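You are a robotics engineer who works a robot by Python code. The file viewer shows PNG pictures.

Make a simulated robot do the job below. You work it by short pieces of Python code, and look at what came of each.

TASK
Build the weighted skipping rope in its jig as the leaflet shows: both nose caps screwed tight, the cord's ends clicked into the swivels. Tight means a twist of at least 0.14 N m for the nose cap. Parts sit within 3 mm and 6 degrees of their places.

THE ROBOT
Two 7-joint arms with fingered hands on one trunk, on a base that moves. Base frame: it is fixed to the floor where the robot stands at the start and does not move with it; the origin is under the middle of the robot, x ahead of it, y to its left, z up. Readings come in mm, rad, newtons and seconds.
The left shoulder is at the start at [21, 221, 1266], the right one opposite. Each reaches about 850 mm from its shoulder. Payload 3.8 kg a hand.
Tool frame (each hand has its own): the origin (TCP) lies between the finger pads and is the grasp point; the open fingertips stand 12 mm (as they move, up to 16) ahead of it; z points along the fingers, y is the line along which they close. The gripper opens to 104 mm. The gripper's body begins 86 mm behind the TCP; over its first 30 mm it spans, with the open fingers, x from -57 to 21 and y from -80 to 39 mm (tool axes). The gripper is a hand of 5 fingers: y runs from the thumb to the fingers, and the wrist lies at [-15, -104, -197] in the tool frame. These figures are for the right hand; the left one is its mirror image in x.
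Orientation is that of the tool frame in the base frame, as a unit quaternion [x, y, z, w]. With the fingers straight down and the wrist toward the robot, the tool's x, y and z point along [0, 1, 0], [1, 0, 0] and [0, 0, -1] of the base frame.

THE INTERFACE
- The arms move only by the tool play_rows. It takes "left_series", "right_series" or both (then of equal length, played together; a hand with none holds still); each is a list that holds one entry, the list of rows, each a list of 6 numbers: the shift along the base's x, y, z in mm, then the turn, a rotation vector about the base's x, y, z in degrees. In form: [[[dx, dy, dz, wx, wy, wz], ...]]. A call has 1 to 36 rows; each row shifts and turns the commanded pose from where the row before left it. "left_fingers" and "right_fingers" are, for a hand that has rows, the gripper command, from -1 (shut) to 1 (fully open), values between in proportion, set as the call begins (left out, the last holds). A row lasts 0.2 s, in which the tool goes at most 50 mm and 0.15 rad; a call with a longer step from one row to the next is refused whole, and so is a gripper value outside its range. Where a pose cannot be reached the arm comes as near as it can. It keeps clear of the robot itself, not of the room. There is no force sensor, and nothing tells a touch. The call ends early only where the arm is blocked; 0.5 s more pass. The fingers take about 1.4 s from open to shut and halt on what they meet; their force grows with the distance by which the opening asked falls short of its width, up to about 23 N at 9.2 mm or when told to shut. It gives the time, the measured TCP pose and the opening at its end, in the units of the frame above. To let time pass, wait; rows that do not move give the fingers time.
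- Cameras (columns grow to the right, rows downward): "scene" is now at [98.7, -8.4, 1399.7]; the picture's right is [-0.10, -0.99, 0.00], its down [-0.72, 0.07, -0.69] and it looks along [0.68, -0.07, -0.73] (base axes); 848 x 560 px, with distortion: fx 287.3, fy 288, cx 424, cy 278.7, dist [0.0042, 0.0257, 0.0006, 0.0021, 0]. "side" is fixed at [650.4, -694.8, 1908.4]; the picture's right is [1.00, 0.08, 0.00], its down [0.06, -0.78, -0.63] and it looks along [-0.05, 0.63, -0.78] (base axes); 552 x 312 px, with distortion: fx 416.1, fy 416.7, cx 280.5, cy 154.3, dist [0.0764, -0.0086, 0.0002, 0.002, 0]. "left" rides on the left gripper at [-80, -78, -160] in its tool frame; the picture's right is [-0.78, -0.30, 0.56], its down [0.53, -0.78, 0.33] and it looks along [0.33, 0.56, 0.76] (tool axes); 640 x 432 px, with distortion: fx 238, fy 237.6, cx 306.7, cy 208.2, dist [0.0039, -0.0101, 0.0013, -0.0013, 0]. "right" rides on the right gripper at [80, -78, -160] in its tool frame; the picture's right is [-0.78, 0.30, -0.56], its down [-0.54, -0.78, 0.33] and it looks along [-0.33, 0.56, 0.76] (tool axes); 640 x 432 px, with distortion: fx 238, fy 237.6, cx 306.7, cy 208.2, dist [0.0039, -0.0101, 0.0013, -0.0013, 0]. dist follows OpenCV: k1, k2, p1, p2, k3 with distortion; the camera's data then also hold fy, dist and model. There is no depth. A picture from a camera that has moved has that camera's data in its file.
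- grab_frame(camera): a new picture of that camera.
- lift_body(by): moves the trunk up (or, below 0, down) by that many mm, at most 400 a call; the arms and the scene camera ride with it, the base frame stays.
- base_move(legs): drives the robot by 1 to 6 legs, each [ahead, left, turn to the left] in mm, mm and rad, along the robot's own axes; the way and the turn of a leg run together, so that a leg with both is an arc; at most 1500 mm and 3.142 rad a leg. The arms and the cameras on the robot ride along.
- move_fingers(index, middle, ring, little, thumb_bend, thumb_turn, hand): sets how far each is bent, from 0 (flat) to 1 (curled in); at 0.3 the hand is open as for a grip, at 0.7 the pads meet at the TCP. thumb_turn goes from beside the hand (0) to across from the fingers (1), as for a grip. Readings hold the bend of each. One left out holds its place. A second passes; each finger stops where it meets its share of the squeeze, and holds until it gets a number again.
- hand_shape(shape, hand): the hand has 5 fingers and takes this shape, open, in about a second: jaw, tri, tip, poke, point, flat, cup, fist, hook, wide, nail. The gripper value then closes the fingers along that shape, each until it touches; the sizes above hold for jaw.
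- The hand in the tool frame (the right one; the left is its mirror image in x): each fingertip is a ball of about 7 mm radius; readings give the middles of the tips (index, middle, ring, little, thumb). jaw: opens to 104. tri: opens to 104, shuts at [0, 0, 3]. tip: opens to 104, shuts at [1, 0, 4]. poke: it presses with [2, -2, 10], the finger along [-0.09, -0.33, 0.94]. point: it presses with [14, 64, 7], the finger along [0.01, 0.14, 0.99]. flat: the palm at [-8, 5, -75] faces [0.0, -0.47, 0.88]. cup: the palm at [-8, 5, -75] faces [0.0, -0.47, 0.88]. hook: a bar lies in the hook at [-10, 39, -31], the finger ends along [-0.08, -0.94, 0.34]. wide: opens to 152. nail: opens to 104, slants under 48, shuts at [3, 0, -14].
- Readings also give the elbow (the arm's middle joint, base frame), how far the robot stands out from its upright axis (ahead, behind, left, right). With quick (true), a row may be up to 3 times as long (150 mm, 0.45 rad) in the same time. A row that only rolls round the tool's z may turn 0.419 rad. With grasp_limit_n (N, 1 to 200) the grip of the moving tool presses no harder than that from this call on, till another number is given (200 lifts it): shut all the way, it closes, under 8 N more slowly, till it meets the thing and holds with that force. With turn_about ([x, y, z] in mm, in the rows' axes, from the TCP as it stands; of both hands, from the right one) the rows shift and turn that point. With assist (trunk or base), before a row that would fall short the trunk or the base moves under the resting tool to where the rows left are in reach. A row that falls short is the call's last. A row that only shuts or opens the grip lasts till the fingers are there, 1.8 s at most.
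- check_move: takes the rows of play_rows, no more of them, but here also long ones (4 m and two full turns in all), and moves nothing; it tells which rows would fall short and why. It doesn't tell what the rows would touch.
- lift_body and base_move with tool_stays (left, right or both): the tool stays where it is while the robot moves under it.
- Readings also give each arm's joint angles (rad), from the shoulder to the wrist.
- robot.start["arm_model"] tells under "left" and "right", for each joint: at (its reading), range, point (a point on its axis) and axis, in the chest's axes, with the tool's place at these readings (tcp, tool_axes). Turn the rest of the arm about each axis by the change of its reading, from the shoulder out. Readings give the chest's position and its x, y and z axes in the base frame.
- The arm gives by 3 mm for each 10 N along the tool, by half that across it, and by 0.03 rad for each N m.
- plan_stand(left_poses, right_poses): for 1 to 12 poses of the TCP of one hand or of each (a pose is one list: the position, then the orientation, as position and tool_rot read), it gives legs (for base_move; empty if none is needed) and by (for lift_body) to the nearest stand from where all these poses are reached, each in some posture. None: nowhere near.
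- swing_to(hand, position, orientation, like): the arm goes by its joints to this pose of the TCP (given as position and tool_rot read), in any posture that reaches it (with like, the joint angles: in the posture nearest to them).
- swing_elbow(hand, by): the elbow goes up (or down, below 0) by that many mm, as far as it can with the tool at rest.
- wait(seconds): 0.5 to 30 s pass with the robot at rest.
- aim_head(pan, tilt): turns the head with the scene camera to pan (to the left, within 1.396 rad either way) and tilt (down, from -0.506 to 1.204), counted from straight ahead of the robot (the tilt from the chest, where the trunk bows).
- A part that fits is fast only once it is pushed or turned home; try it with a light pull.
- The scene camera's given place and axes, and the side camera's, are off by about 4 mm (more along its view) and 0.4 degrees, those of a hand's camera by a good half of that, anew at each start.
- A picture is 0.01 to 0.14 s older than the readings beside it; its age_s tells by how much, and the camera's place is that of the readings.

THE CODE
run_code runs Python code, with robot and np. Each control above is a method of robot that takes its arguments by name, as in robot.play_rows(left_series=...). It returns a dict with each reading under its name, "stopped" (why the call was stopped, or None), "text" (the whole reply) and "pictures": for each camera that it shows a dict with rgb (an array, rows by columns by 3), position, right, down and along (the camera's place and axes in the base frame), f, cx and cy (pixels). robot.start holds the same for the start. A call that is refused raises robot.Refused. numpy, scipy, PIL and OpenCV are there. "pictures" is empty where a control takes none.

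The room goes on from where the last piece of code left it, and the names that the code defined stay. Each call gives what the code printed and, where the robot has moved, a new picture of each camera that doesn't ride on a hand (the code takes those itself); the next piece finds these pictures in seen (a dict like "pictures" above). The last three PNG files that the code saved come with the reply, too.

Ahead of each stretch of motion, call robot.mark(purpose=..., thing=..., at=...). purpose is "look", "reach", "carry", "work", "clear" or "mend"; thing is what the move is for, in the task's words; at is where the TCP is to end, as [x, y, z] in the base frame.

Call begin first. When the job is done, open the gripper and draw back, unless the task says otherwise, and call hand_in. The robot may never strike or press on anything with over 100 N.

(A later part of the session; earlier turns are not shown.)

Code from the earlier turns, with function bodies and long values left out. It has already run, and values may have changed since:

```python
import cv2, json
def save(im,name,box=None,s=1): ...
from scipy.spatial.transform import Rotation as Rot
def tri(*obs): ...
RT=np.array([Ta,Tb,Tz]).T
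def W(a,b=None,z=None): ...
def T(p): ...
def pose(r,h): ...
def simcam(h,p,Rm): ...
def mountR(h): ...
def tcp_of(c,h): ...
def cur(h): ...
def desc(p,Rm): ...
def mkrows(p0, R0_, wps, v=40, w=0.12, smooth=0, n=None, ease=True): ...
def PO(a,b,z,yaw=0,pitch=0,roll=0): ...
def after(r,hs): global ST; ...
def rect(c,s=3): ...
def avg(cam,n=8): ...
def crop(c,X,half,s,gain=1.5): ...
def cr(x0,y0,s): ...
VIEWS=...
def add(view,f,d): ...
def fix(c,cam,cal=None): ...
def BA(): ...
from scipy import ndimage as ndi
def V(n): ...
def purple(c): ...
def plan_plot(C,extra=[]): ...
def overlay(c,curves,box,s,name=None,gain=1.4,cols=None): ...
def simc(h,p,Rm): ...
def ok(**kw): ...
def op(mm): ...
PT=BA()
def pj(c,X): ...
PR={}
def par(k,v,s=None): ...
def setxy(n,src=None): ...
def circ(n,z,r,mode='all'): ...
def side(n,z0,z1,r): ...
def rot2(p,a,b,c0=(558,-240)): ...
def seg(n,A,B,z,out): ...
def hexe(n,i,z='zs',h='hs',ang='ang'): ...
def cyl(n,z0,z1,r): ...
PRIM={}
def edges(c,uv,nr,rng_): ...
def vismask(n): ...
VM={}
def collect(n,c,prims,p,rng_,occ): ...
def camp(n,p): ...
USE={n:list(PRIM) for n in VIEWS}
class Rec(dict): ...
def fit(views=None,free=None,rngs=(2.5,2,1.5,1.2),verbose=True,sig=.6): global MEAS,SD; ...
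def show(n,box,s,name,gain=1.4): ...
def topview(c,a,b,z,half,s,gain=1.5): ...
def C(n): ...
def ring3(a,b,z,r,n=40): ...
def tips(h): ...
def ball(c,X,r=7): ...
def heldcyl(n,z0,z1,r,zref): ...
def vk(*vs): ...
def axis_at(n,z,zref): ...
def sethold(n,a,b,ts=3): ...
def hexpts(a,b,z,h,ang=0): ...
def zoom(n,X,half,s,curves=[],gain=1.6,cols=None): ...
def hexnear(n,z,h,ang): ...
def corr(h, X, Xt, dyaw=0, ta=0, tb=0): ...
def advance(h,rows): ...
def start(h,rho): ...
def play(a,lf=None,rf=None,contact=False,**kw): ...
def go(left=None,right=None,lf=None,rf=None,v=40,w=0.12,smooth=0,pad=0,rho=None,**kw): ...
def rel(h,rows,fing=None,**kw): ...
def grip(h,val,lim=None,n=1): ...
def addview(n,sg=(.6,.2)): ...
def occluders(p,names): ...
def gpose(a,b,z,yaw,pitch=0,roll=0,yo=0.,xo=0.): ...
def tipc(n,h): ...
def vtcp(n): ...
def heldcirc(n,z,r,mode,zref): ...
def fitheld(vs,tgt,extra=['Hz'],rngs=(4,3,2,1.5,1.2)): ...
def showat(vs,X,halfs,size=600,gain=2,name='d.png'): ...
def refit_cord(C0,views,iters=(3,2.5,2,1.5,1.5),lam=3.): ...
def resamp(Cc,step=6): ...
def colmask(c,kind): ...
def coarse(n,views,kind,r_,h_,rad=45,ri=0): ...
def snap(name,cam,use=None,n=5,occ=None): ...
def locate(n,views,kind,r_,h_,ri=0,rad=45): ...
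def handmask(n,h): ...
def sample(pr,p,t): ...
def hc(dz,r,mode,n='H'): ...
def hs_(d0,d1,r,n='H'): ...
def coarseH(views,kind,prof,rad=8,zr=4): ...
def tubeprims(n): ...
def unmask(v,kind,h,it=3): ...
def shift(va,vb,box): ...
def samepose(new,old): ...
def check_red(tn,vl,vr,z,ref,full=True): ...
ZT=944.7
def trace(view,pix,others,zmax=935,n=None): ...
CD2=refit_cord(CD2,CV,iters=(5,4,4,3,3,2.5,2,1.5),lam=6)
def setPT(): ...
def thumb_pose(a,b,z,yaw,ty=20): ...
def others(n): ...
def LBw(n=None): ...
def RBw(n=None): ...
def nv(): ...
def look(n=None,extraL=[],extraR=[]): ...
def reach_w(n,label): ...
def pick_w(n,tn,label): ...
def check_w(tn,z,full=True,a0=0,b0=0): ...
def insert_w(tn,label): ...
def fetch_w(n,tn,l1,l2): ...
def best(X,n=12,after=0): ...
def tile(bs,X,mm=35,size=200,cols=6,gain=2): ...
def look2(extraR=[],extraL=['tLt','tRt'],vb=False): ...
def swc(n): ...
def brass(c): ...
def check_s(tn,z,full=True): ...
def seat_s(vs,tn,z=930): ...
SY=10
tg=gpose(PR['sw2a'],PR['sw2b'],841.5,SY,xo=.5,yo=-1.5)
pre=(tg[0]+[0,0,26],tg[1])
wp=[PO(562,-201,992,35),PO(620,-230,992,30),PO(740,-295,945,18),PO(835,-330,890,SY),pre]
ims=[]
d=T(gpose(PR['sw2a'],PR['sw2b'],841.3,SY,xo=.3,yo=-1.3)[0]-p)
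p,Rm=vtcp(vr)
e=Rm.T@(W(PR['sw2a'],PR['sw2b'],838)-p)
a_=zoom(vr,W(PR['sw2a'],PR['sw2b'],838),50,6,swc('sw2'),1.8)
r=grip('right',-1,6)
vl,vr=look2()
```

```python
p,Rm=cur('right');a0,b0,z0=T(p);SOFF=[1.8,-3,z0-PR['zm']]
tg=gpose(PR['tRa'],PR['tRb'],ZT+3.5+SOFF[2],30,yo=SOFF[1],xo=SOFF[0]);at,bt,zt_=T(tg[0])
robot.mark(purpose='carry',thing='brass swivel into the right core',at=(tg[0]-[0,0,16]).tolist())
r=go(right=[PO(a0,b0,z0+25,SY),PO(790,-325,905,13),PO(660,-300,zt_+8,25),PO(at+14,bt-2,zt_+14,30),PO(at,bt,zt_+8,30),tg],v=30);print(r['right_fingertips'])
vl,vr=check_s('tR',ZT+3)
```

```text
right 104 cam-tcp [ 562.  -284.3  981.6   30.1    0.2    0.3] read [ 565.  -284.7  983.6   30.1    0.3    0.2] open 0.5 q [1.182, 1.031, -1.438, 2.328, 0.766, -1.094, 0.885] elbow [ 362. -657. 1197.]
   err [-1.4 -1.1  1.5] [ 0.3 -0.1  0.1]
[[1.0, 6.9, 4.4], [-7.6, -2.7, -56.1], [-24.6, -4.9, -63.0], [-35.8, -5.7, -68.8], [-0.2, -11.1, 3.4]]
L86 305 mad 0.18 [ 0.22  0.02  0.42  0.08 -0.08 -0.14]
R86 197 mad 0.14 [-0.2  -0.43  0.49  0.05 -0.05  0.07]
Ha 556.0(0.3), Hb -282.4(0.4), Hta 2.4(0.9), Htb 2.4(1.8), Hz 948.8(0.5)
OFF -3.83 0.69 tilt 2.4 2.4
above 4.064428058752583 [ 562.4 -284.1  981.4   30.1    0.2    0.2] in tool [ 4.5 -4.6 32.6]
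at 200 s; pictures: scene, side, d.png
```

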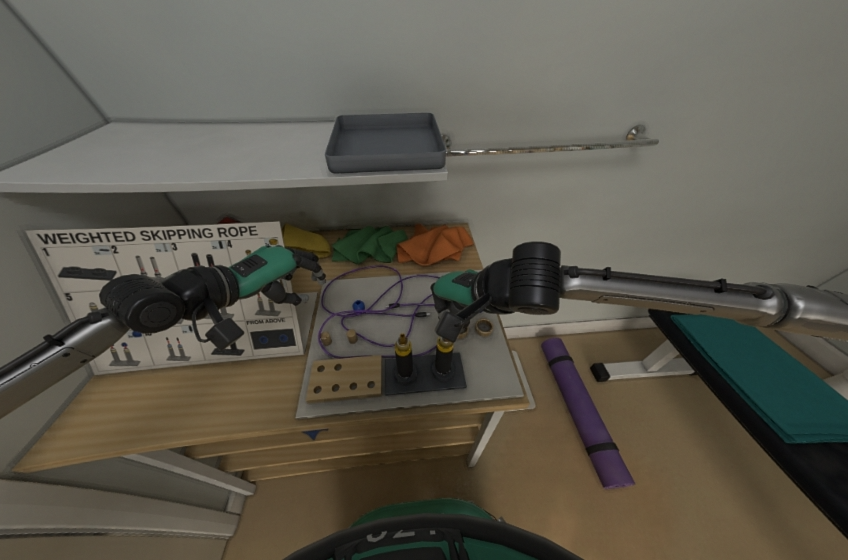

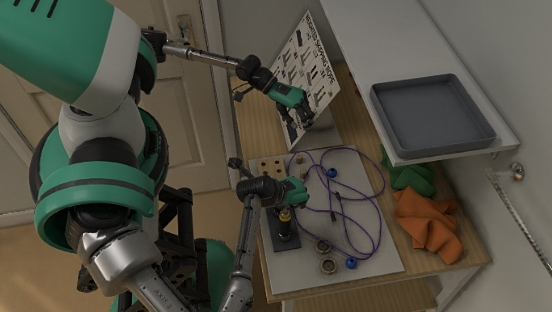

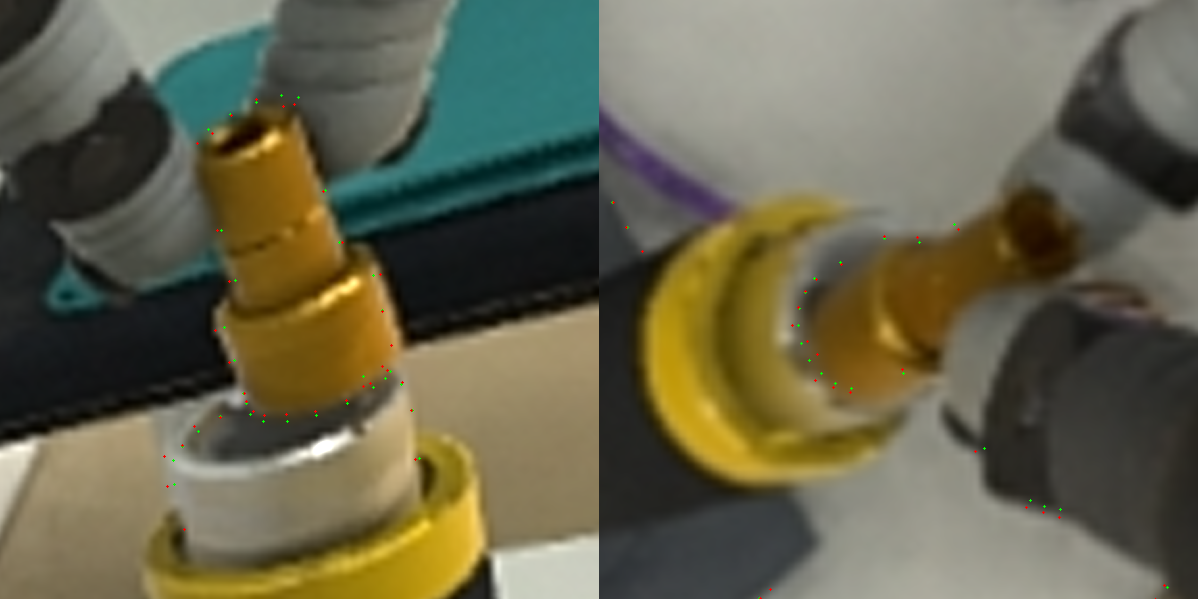

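```python
X0=[PR['Ha'],PR['Hb'],960]
def unz(v,X,h_,px,size=600):
    u=pj(C(v),W(np.array([X])))[0].round().astype(int);return u-h_+(np.array(px)+.5)*2*h_/size-.5
top=tri((C(vl),unz(vl,X0,42,(246,133))),(C(vr),unz(vr,X0,36,(440,228))));print(T(top[0]),top[1])
# silhouette fit of the whole swivel
def swpts(a,b,z,ta,tb):
    t=np.linspace(0,2*np.pi,24,endpoint=False);Rr=Rot.from_rotvec(np.radians([-tb,ta,0])).as_matrix()
    return [np.c_[rr*np.cos(t),rr*np.sin(t),np.full(24,dz)]@Rr.T+[a,b,z] for rr,dz in((6.5,0),(6.5,14),(4.5,14),(4.5,35.8))]
tp=T(top[0]);par('Hta',0,15);par('Htb',0,15)
PR['Hta']=(tp[0]-PR['Ha'])/36*57.3;PR['Htb']=(tp[1]-PR['Hb'])/36*57.3;print(PR['Hta'],PR['Htb'])
for v in(vl,vr): VM[v]=VM[v]&~ndi.binary_dilation(brass(VIEWS[v][1]),iterations=2)
PRIM['H']=[hc(0,6.6,'near'),hs_(0,14,6.6),hs_(16,34,4.55),hc(35.8,4.55,'far')]
fit([vl,vr],free=['Ha','Hb','Hz','Hta','Htb'],rngs=(3,2.5,2,1.5,1.2))
print('OFF',PR['Ha']-PR['tRa'],PR['Hb']-PR['tRb'],PR['Hz']-ZT)
cv=[W(x) for x in swpts(*[PR['H'+k] for k in('a','b','z','ta','tb')])]
X=W(X0);save(np.hstack([zoom(vl,X,36,8,cv,1.8),zoom(vr,X,36,8,cv,1.8)]),'c.png')
```

```text
[ 558.21769925 -280.55056629  984.2       ] [[-0.8, -0.1], [-0.6, 0.3]]
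3.4829978423793873 2.9604714957982767
L86 307 mad 0.18 [ 0.22  0.02  0.42  0.08 -0.08 -0.14]
R86 208 mad 0.14 [-0.2  -0.43  0.49  0.05 -0.05  0.07]
Ha 555.1(0.2), Hb -282.9(0.4), Hta 5.3(0.6), Htb 2.7(0.8), Hz 948.6(0.4)
OFF -4.768242838885612 0.23286463981912675 3.8526759139184605
at 200 s; pictures: c.png
```

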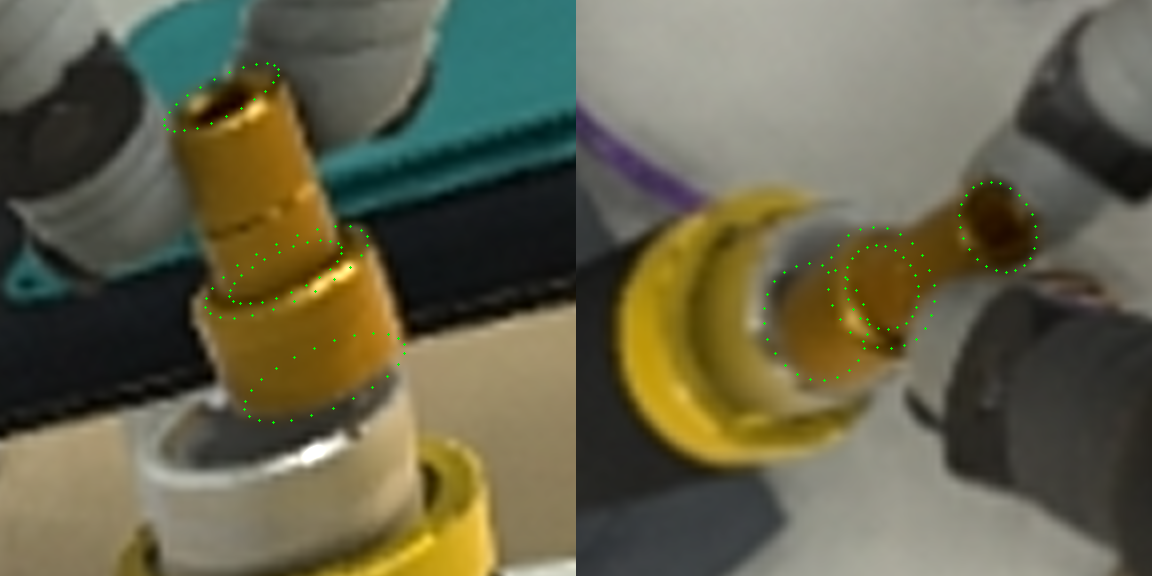

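```python
from scipy.optimize import minimize
def brassf(c):
    a=ndi.gaussian_filter(c['rgb'].astype(float),(.5,.5,0));R_,G_,B_=a[...,0],a[...,1],a[...,2];s=R_+G_+B_+15
    return np.clip(((R_-G_)/s-.045)/.09,0,1)
def silh(c,rings,u0,h_,s=6):
    m=np.zeros((2*h_*s,2*h_*s),np.uint8)
    for i in range(0,len(rings),2):
        uv=(pj(c,W(np.vstack(rings[i:i+2])))-(u0-h_)+.5)*s-.5
        cv2.fillConvexPoly(m,cv2.convexHull(np.round(uv*16).astype(np.int32)),255,cv2.LINE_AA,4)
    return m.reshape(2*h_,s,2*h_,s).mean((1,3))/255
def fitsw(vs,x0,show_=True):
    X=W(x0[0],x0[1],x0[2]+18);D=[]
    for v in vs:
        c=C(v);u0=pj(c,X[None])[0].round().astype(int);h_=36;f=brassf(c)[u0[1]-h_:u0[1]+h_,u0[0]-h_:u0[0]+h_]
        g=c['rgb'][u0[1]-h_:u0[1]+h_,u0[0]-h_:u0[0]+h_].astype(float);D.append((c,u0,h_,f))
    def cost(x):
        return sum(-(silh(c,swpts(*x),u0,h_)*(f-.4)).sum() for c,u0,h_,f in D)
    r=minimize(cost,x0,method='Nelder-Mead',options=dict(initial_simplex=np.vstack([x0,np.array(x0)+np.diag([1.5,-2,1,3,3])]),xatol=.03,fatol=.02));x=r.x
    if show_:
        cv=[W(q) for q in swpts(*x)];save(np.vstack([np.hstack([zoom(v,X,36,8,cv,1.8) for v in vs]),np.hstack([cv2.resize(np.repeat((d[3]*255).astype(np.uint8)[...,None],3,2),(576,576)) for d in D])]),'c.png')
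    return x
x=fitsw([vl,vr],[555.5,-283.5,948.6,5,4]);print(x.round(2),x[0]-PR['tRa'],x[1]-PR['tRb'])
```

```text
[ 556.09 -284.94  947.78    2.51    6.76] -3.7688205857525645 -1.8356728229815644
at 200 s; pictures: c.png
```

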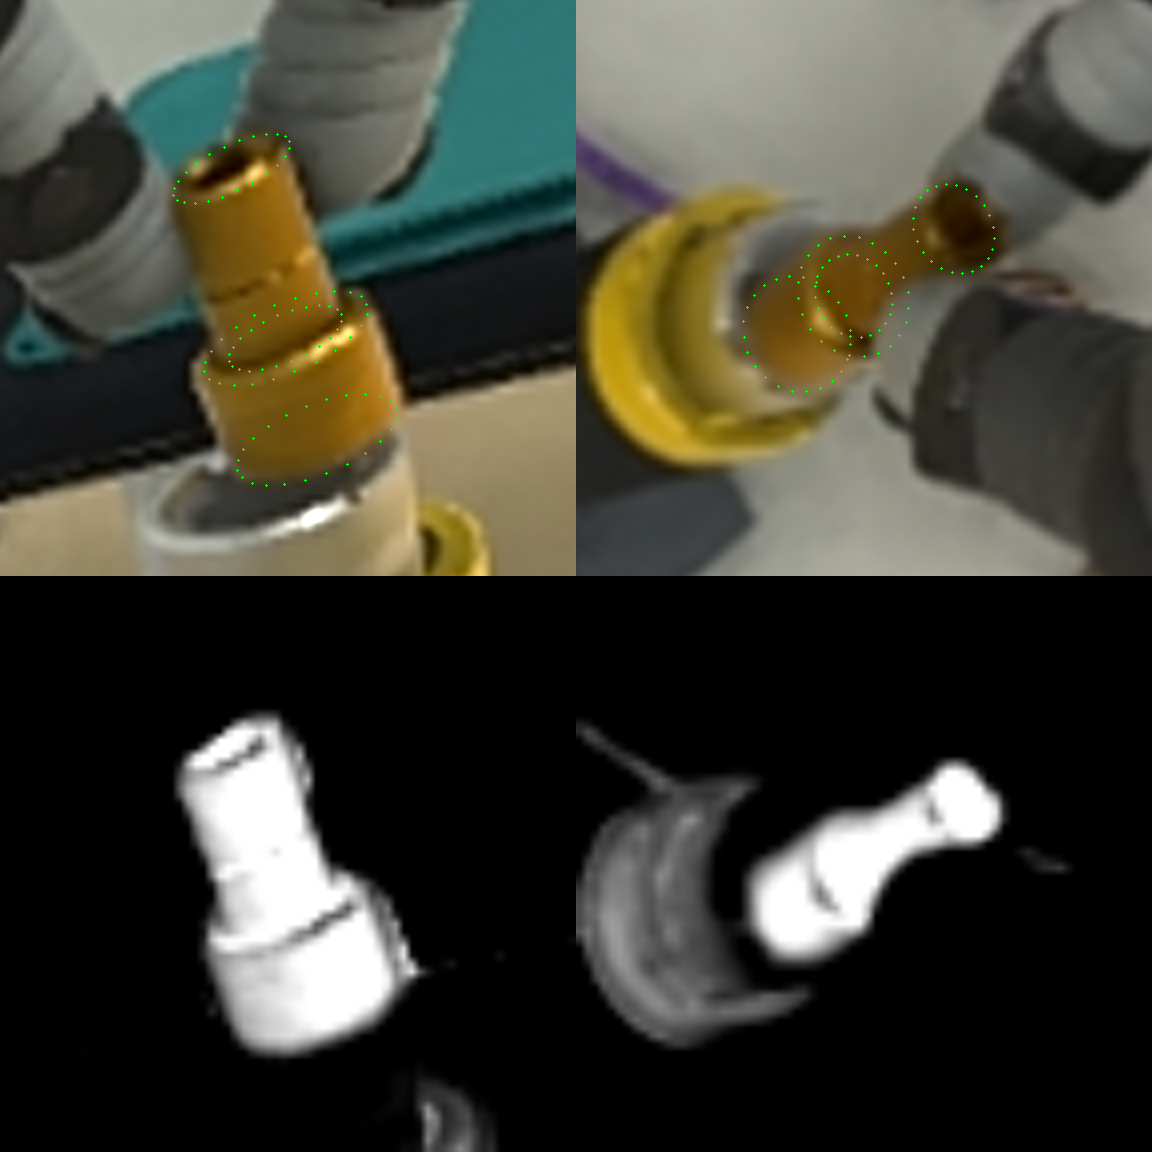

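```python
Xb=np.array([556.0,-284.8,947.9]);Xt=np.array([PR['tRa']+.3,PR['tRb']-.5,947.4])
pv,Rv=vtcp(vr);Rr=RT@Rot.from_rotvec(np.radians([6.,-3.3,0])).as_matrix()@RT.T
dp=T(W(Xt)+Rr@(pv-W(Xb))-pv);print(dp)
rows=[[dp[0]*.55,dp[1]*.55,dp[2]*.5,3.3,-1.8,0],[dp[0]*.45,dp[1]*.45,dp[2]*.5,2.7,-1.5,0],[0,0,-2],[0,0,-4],[0,0,-4]]
r=rel('right',rows,contact=True,grasp_limit_n=4);print(r['right_fingertips'])
vl,vr=look2(['tLt'],['tLt','tRt'])
X=W(PR['tRa'],PR['tRb'],952);save(np.hstack([zoom(vl,X,36,8,[],1.8),zoom(vr,X,36,8,[],1.8)]),'c.png');print(desc(*vtcp(vr)))
```

```text
[ 2.22202818 -2.32363048 -0.29751059]
right 105 cam-tcp [ 565.7 -286.   971.5   30.1    6.2    3.7] read [ 566.3 -285.5  972.8   29.9    6.3    3.7] open 1.6 q [1.098, 1.112, -1.436, 2.346, 0.646, -0.918, 0.929] elbow [ 336. -673. 1190.]
   err [ 0.1 -0.4  1.4] [ 0.3 -0.2  0.3]
[[2.1, 6.1, 4.1], [-9.0, -2.9, -53.1], [-25.1, -6.2, -61.2], [-37.6, -7.2, -66.6], [-0.2, -11.1, 3.4]]
[ 565.2 -285.4  970.9   30.     6.1    3.7]
at 202 s; pictures: scene, side, c.png
```

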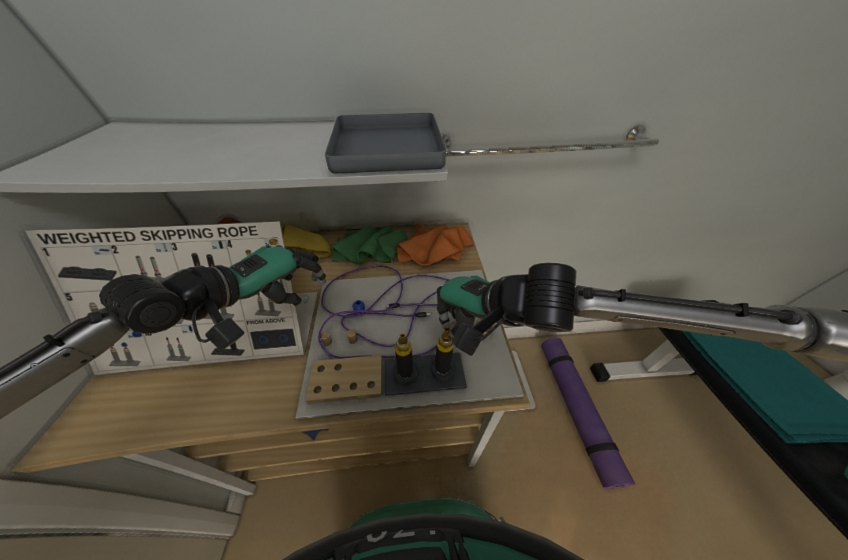

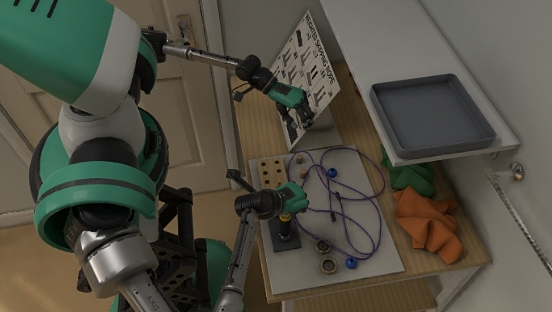

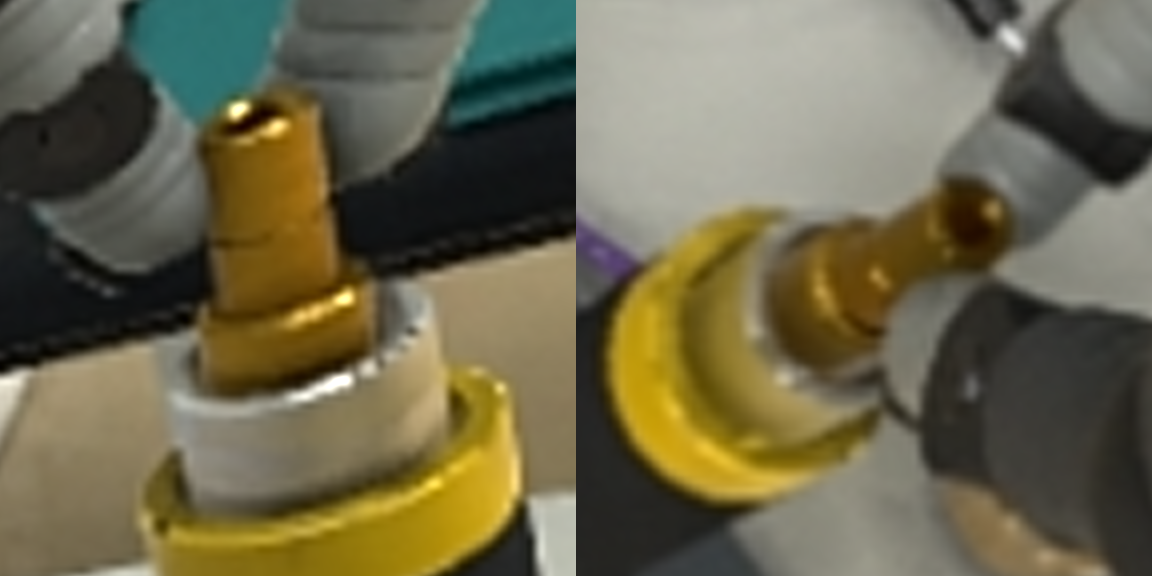

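```python
r=rel('right',[[-.3,0,-3],[0,0,-2]],contact=True)
robot.mark(purpose='clear',thing='brass swivel',at=W(565,-285,990).tolist())
r=grip('right',op(28),15)
vl,vr=look2(['tLt'],['tLt','tRt'])
X=W(PR['tRa'],PR['tRb'],950)
cv=[ring3(PR['tRa'],PR['tRb'],z_,4.5,24) for z_ in(965.7,)]
save(np.hstack([zoom(vl,X,36,8,cv,1.8),zoom(vr,X,36,8,cv,1.8)]),'c.png')
b1=best([754,-91,820],12);b2=best([722,-399,820],12);print(b1,b2)
save(tile(b1,[754,-91,820],35,300,4),'d.png');save(tile(b2,[722,-399,820],35,300,4),'e.png')
```

```text
right 106 cam-tcp [ 565.8 -284.5  966.7   30.1    6.2    3.7] read [ 566.  -285.6  968.3   29.9    6.3    3.7] open 0.1 q [1.087, 1.11, -1.44, 2.339, 0.632, -0.911, 0.932] elbow [ 338. -667. 1190.]
   err [0.6 1.1 1.6] [ 0.3 -0.2  0.3]
right 107 cam-tcp [ 565.6 -284.4  966.9   30.1    6.2    3.7] read [ 565.7 -285.6  968.4   29.9    6.3    3.7] open 26.0 q [1.087, 1.11, -1.44, 2.339, 0.632, -0.911, 0.932] elbow [ 338. -672. 1190.]
   err [0.4 1.2 1.8] [ 0.3 -0.2  0.3]
[[-0.2, 21.5, 3.9], [-8.8, -3.9, -47.8], [-25.0, -5.6, -56.7], [-35.9, -9.0, -62.5], [-0.2, -21.8, 3.1]]
[(148, 'L39', 68), (148, 'L40', 68), (163, 'L38', 71), (169, 'L48', 67), (306, 'R4', 38), (306, 'R5', 38), (310, 'R10', 42), (318, 'L16', 45), (336, 'R1', 55), (347, 'L14', 50), (350, 'R3', 43), (372, 'L34', 47)] [(191, 'R35', 38), (307, 'R4', 56), (307, 'R5', 57), (317, 'L20', 41), (322, 'R26', 28), (324, 'R25b', 28), (328, 'R25', 30), (331, 'R38', 51), (334, 'R26b', 31), (341, 'R41', 50), (341, 'R42', 50), (341, 'R43', 50)]
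at 204 s; pictures: scene, side, c.png, d.png, e.png
```

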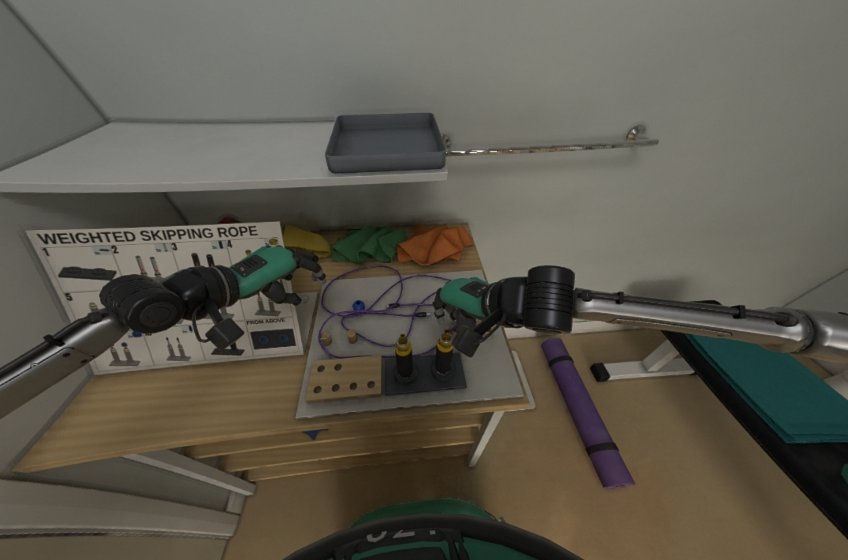

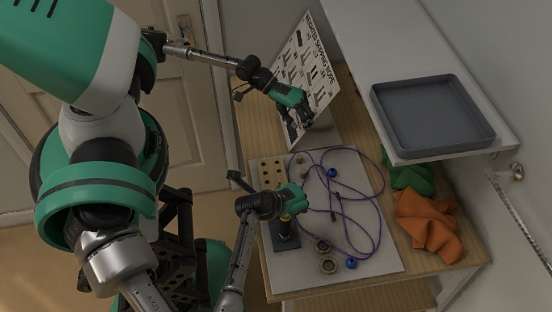

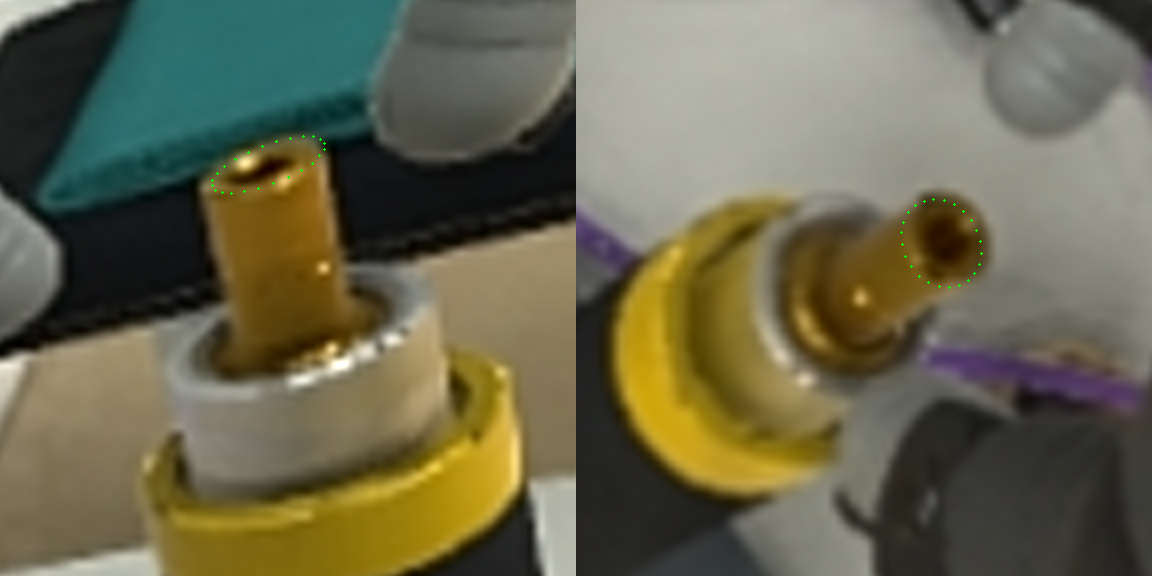

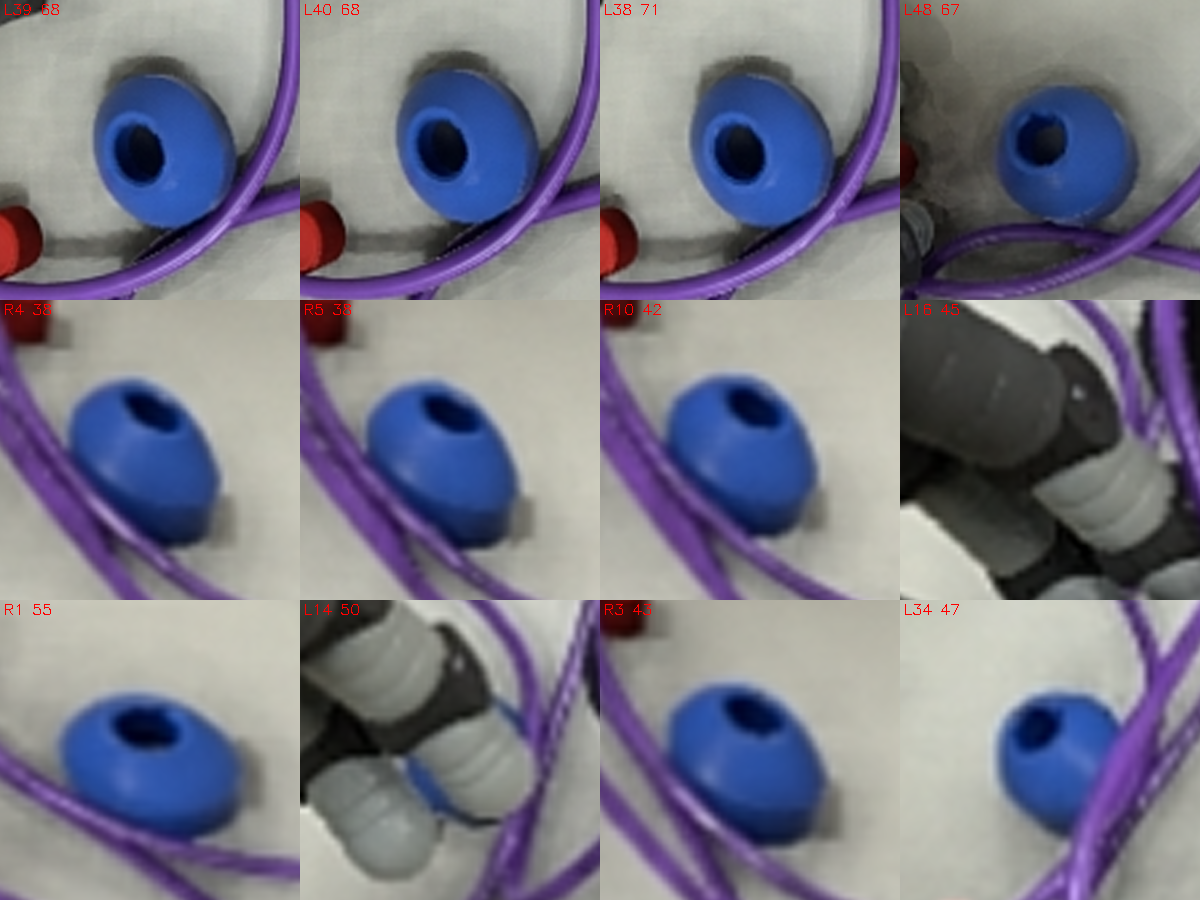

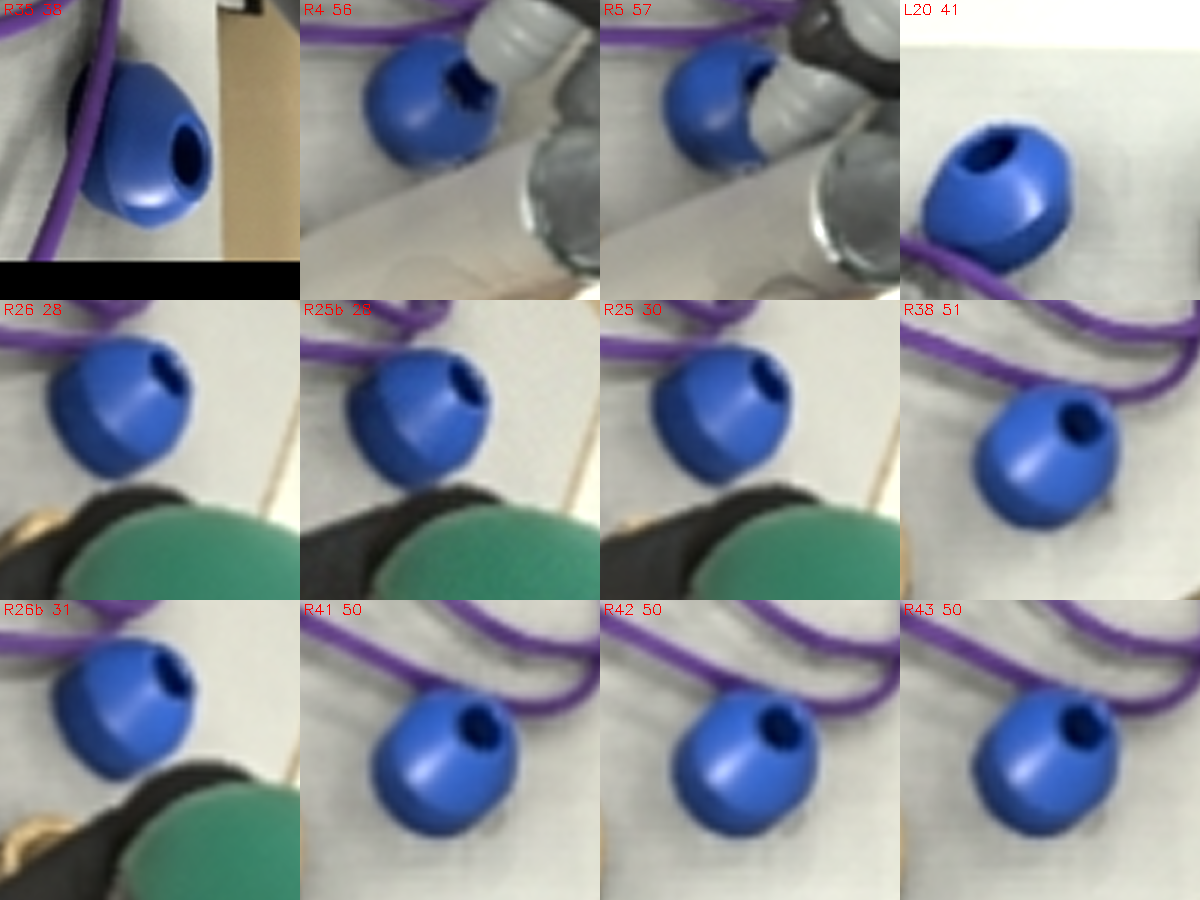

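```python
snap('S87','scene',[]);snap('D87','side',[])
print(vl,vr)
save(np.vstack([np.hstack([topview(C(v),722,-390,812,60,3.3,1.8) for v in [vl,vr,'R76']]),np.hstack([topview(C(v),750,-95,812,60,3.3,1.8) for v in [vl,'R77','R76']])]),'c.png')
```

```text
L88 R88
at 204 s; pictures: c.png
```

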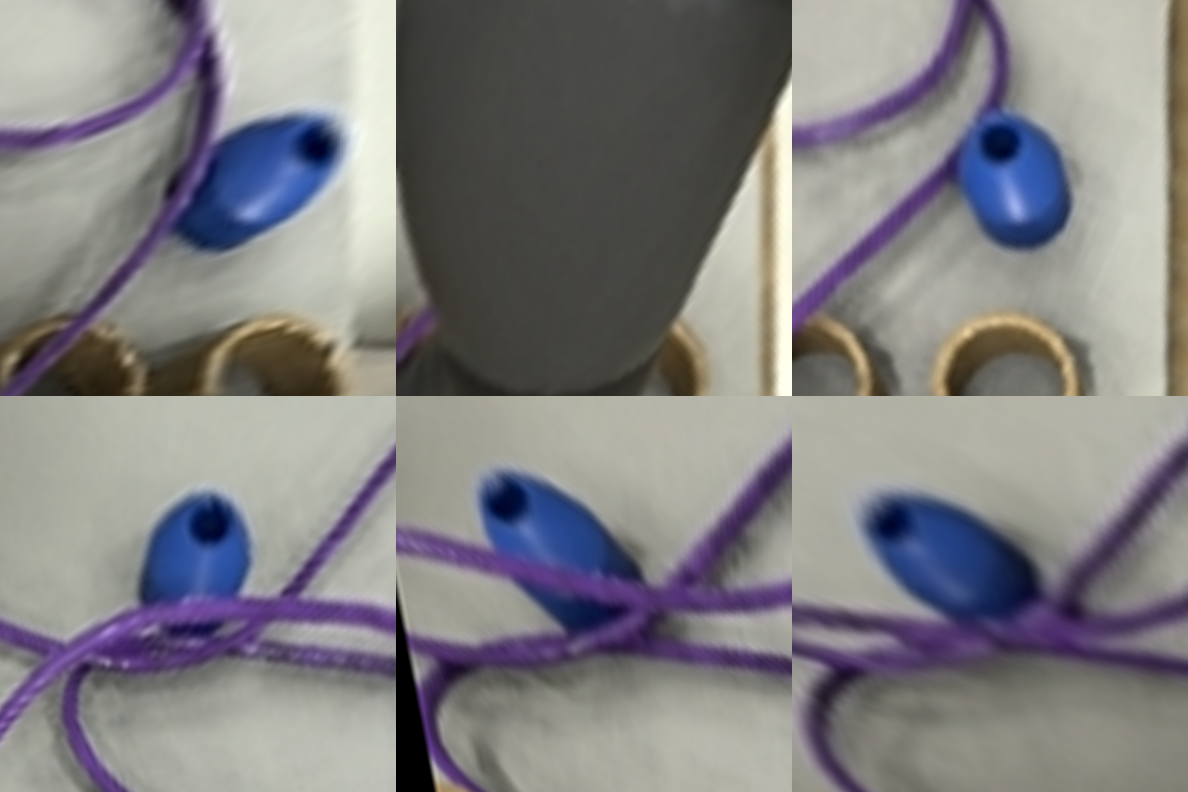

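```python
def grid(v,box,s,gain=1.8,step=20,curves=[]):
    im=np.ascontiguousarray(overlay(C(v),curves,box,s,None,gain,None))
    for x in range(-(-box[0]//step)*step,box[2],step): cv2.putText(im,str(x),(int((x-box[0]+.5)*s)-10,12),0,.4,(255,0,0));cv2.line(im,(int((x-box[0]+.5)*s),14),(int((x-box[0]+.5)*s),22),(255,0,0))
    for y in range(-(-box[1]//step)*step,box[3],step): cv2.putText(im,str(y),(0,int((y-box[1]+.5)*s)+4),0,.4,(255,0,0));cv2.line(im,(26,int((y-box[1]+.5)*s)),(34,int((y-box[1]+.5)*s)),(255,0,0))
    return im
save(grid('L88',(295,115,545,380),4.5,curves=[W(CD2)]),'c.png')
save(grid('R76',(60,80,290,320),5,curves=[W(CD2)]),'d.png')
save(grid('S87',(305,255,500,370),6,curves=[W(CD2)]),'e.png');print(CD2.shape)
```

```text
(427, 3)
at 204 s; pictures: c.png, d.png, e.png
```

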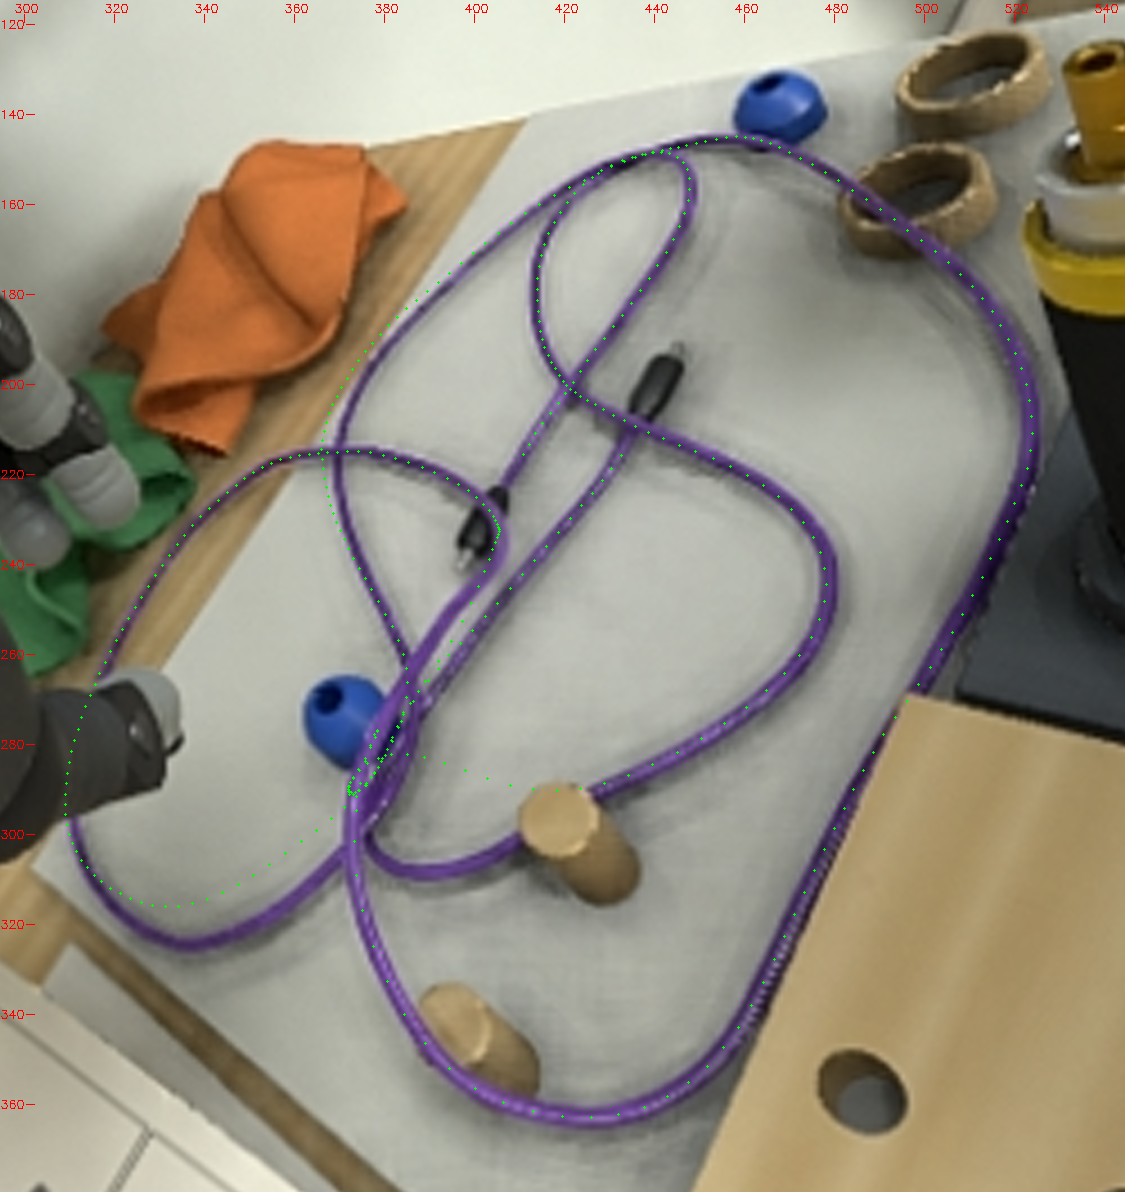

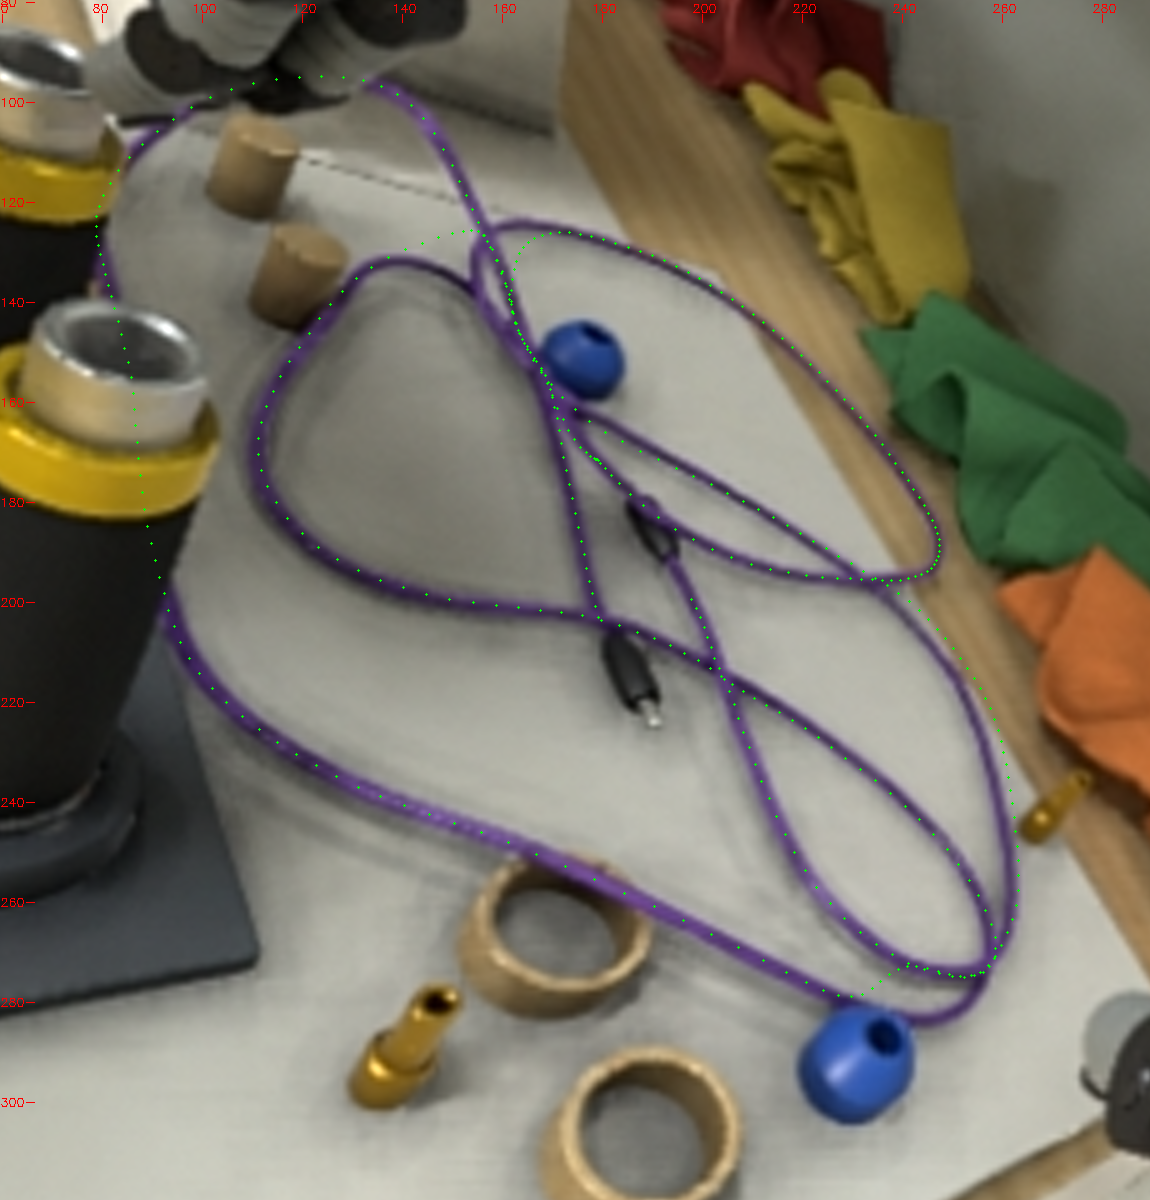

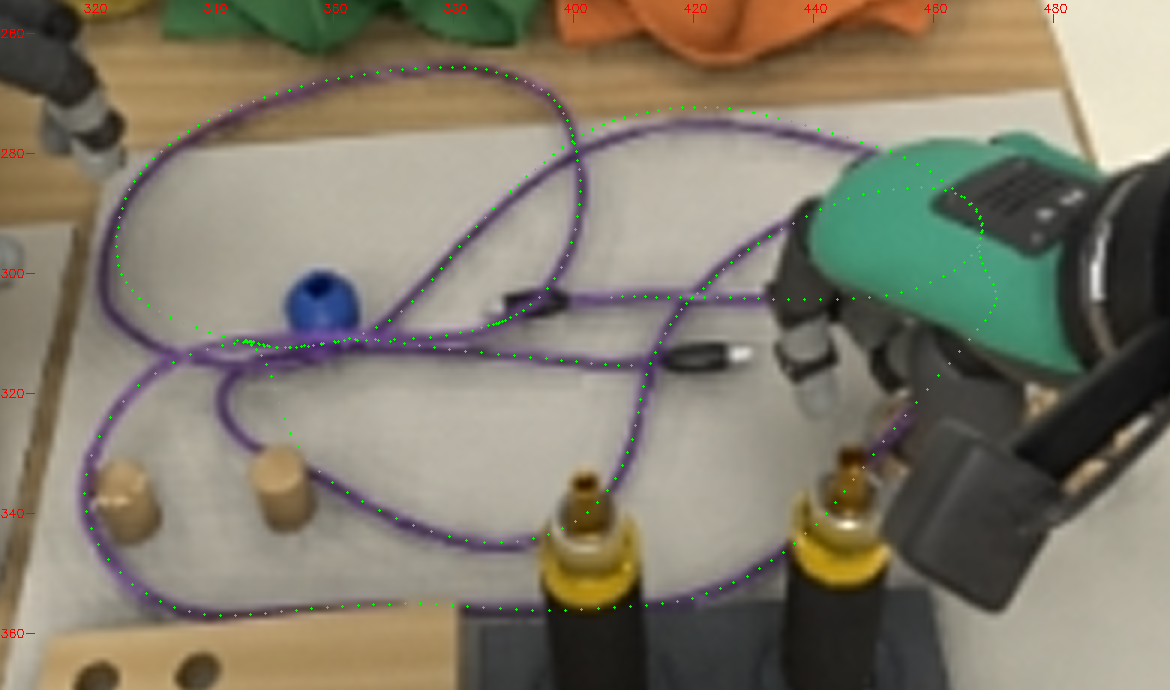

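```python
oth=['R76','R77','S87','R83','R85']
p1=[(407,222),(414,211),(421,201),(430,189),(438,178),(445,167),(448,157),(446,151),(440,149),(430,151.5),(420,160),(415,170),(414,181),(416,192),(421,200),(428,205),(437,209),(450,214),(463,221),(474,230),(479,243),(476,257),(467,269),(453,279),(437,288),(425,292.5),(410,301),(400,306),(390,308.5),(381,306),(376.5,300),(377,292),(382,282),(386,272),(384,258),(379,248),(373,233),(370,218),(371,206),(378,193),(392,179),(407,166),(421,156),(437,149),(455,145),(470,148),(485,157),(500,168),(513,181),(522,197),(524,212),(520,228),(511,246),(500,266),(490,282),(480,302),(470,324),(461,341),(450,354),(437,361),(423,363),(408,360),(396,353),(386,341),(378,326),(373,310),(372.5,296),(376,283),(383,269),(392,254),(401,244),(406,235),(403,226),(394,220),(382,216),(369,215),(356,217),(344,225),(333,237),(323,253),(315,270),(310.5,287),(311,301),(316,314),(325,322),(337,324.5),(349,321),(361,313),(371,304),(378,295),(384,282),(391,270),(402,253),(414,239),(426,225),(435,211)]
Cn=trace('L88',p1,oth,zmax=900,n=520)
Cn=resamp(Cn,6);CD3=refit_cord(Cn,['L88']+oth,lam=10.);print(len(CD3)*6)
save(grid('R76',(60,80,290,320),4,curves=[W(CD3)]),'d.png')
save(grid('R77',(120,0,400,240),4,curves=[W(CD3)]),'e.png')
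PT={k:v for k,v in PT.items() if k[:3] in('tub','soc')};PT['cap1']=W(754,-91,808);PT['cap2']=W(722,-399,808)
plan_plot(CD3)
```

```text
2616
at 204 s; pictures: d.png, e.png, p.png
```

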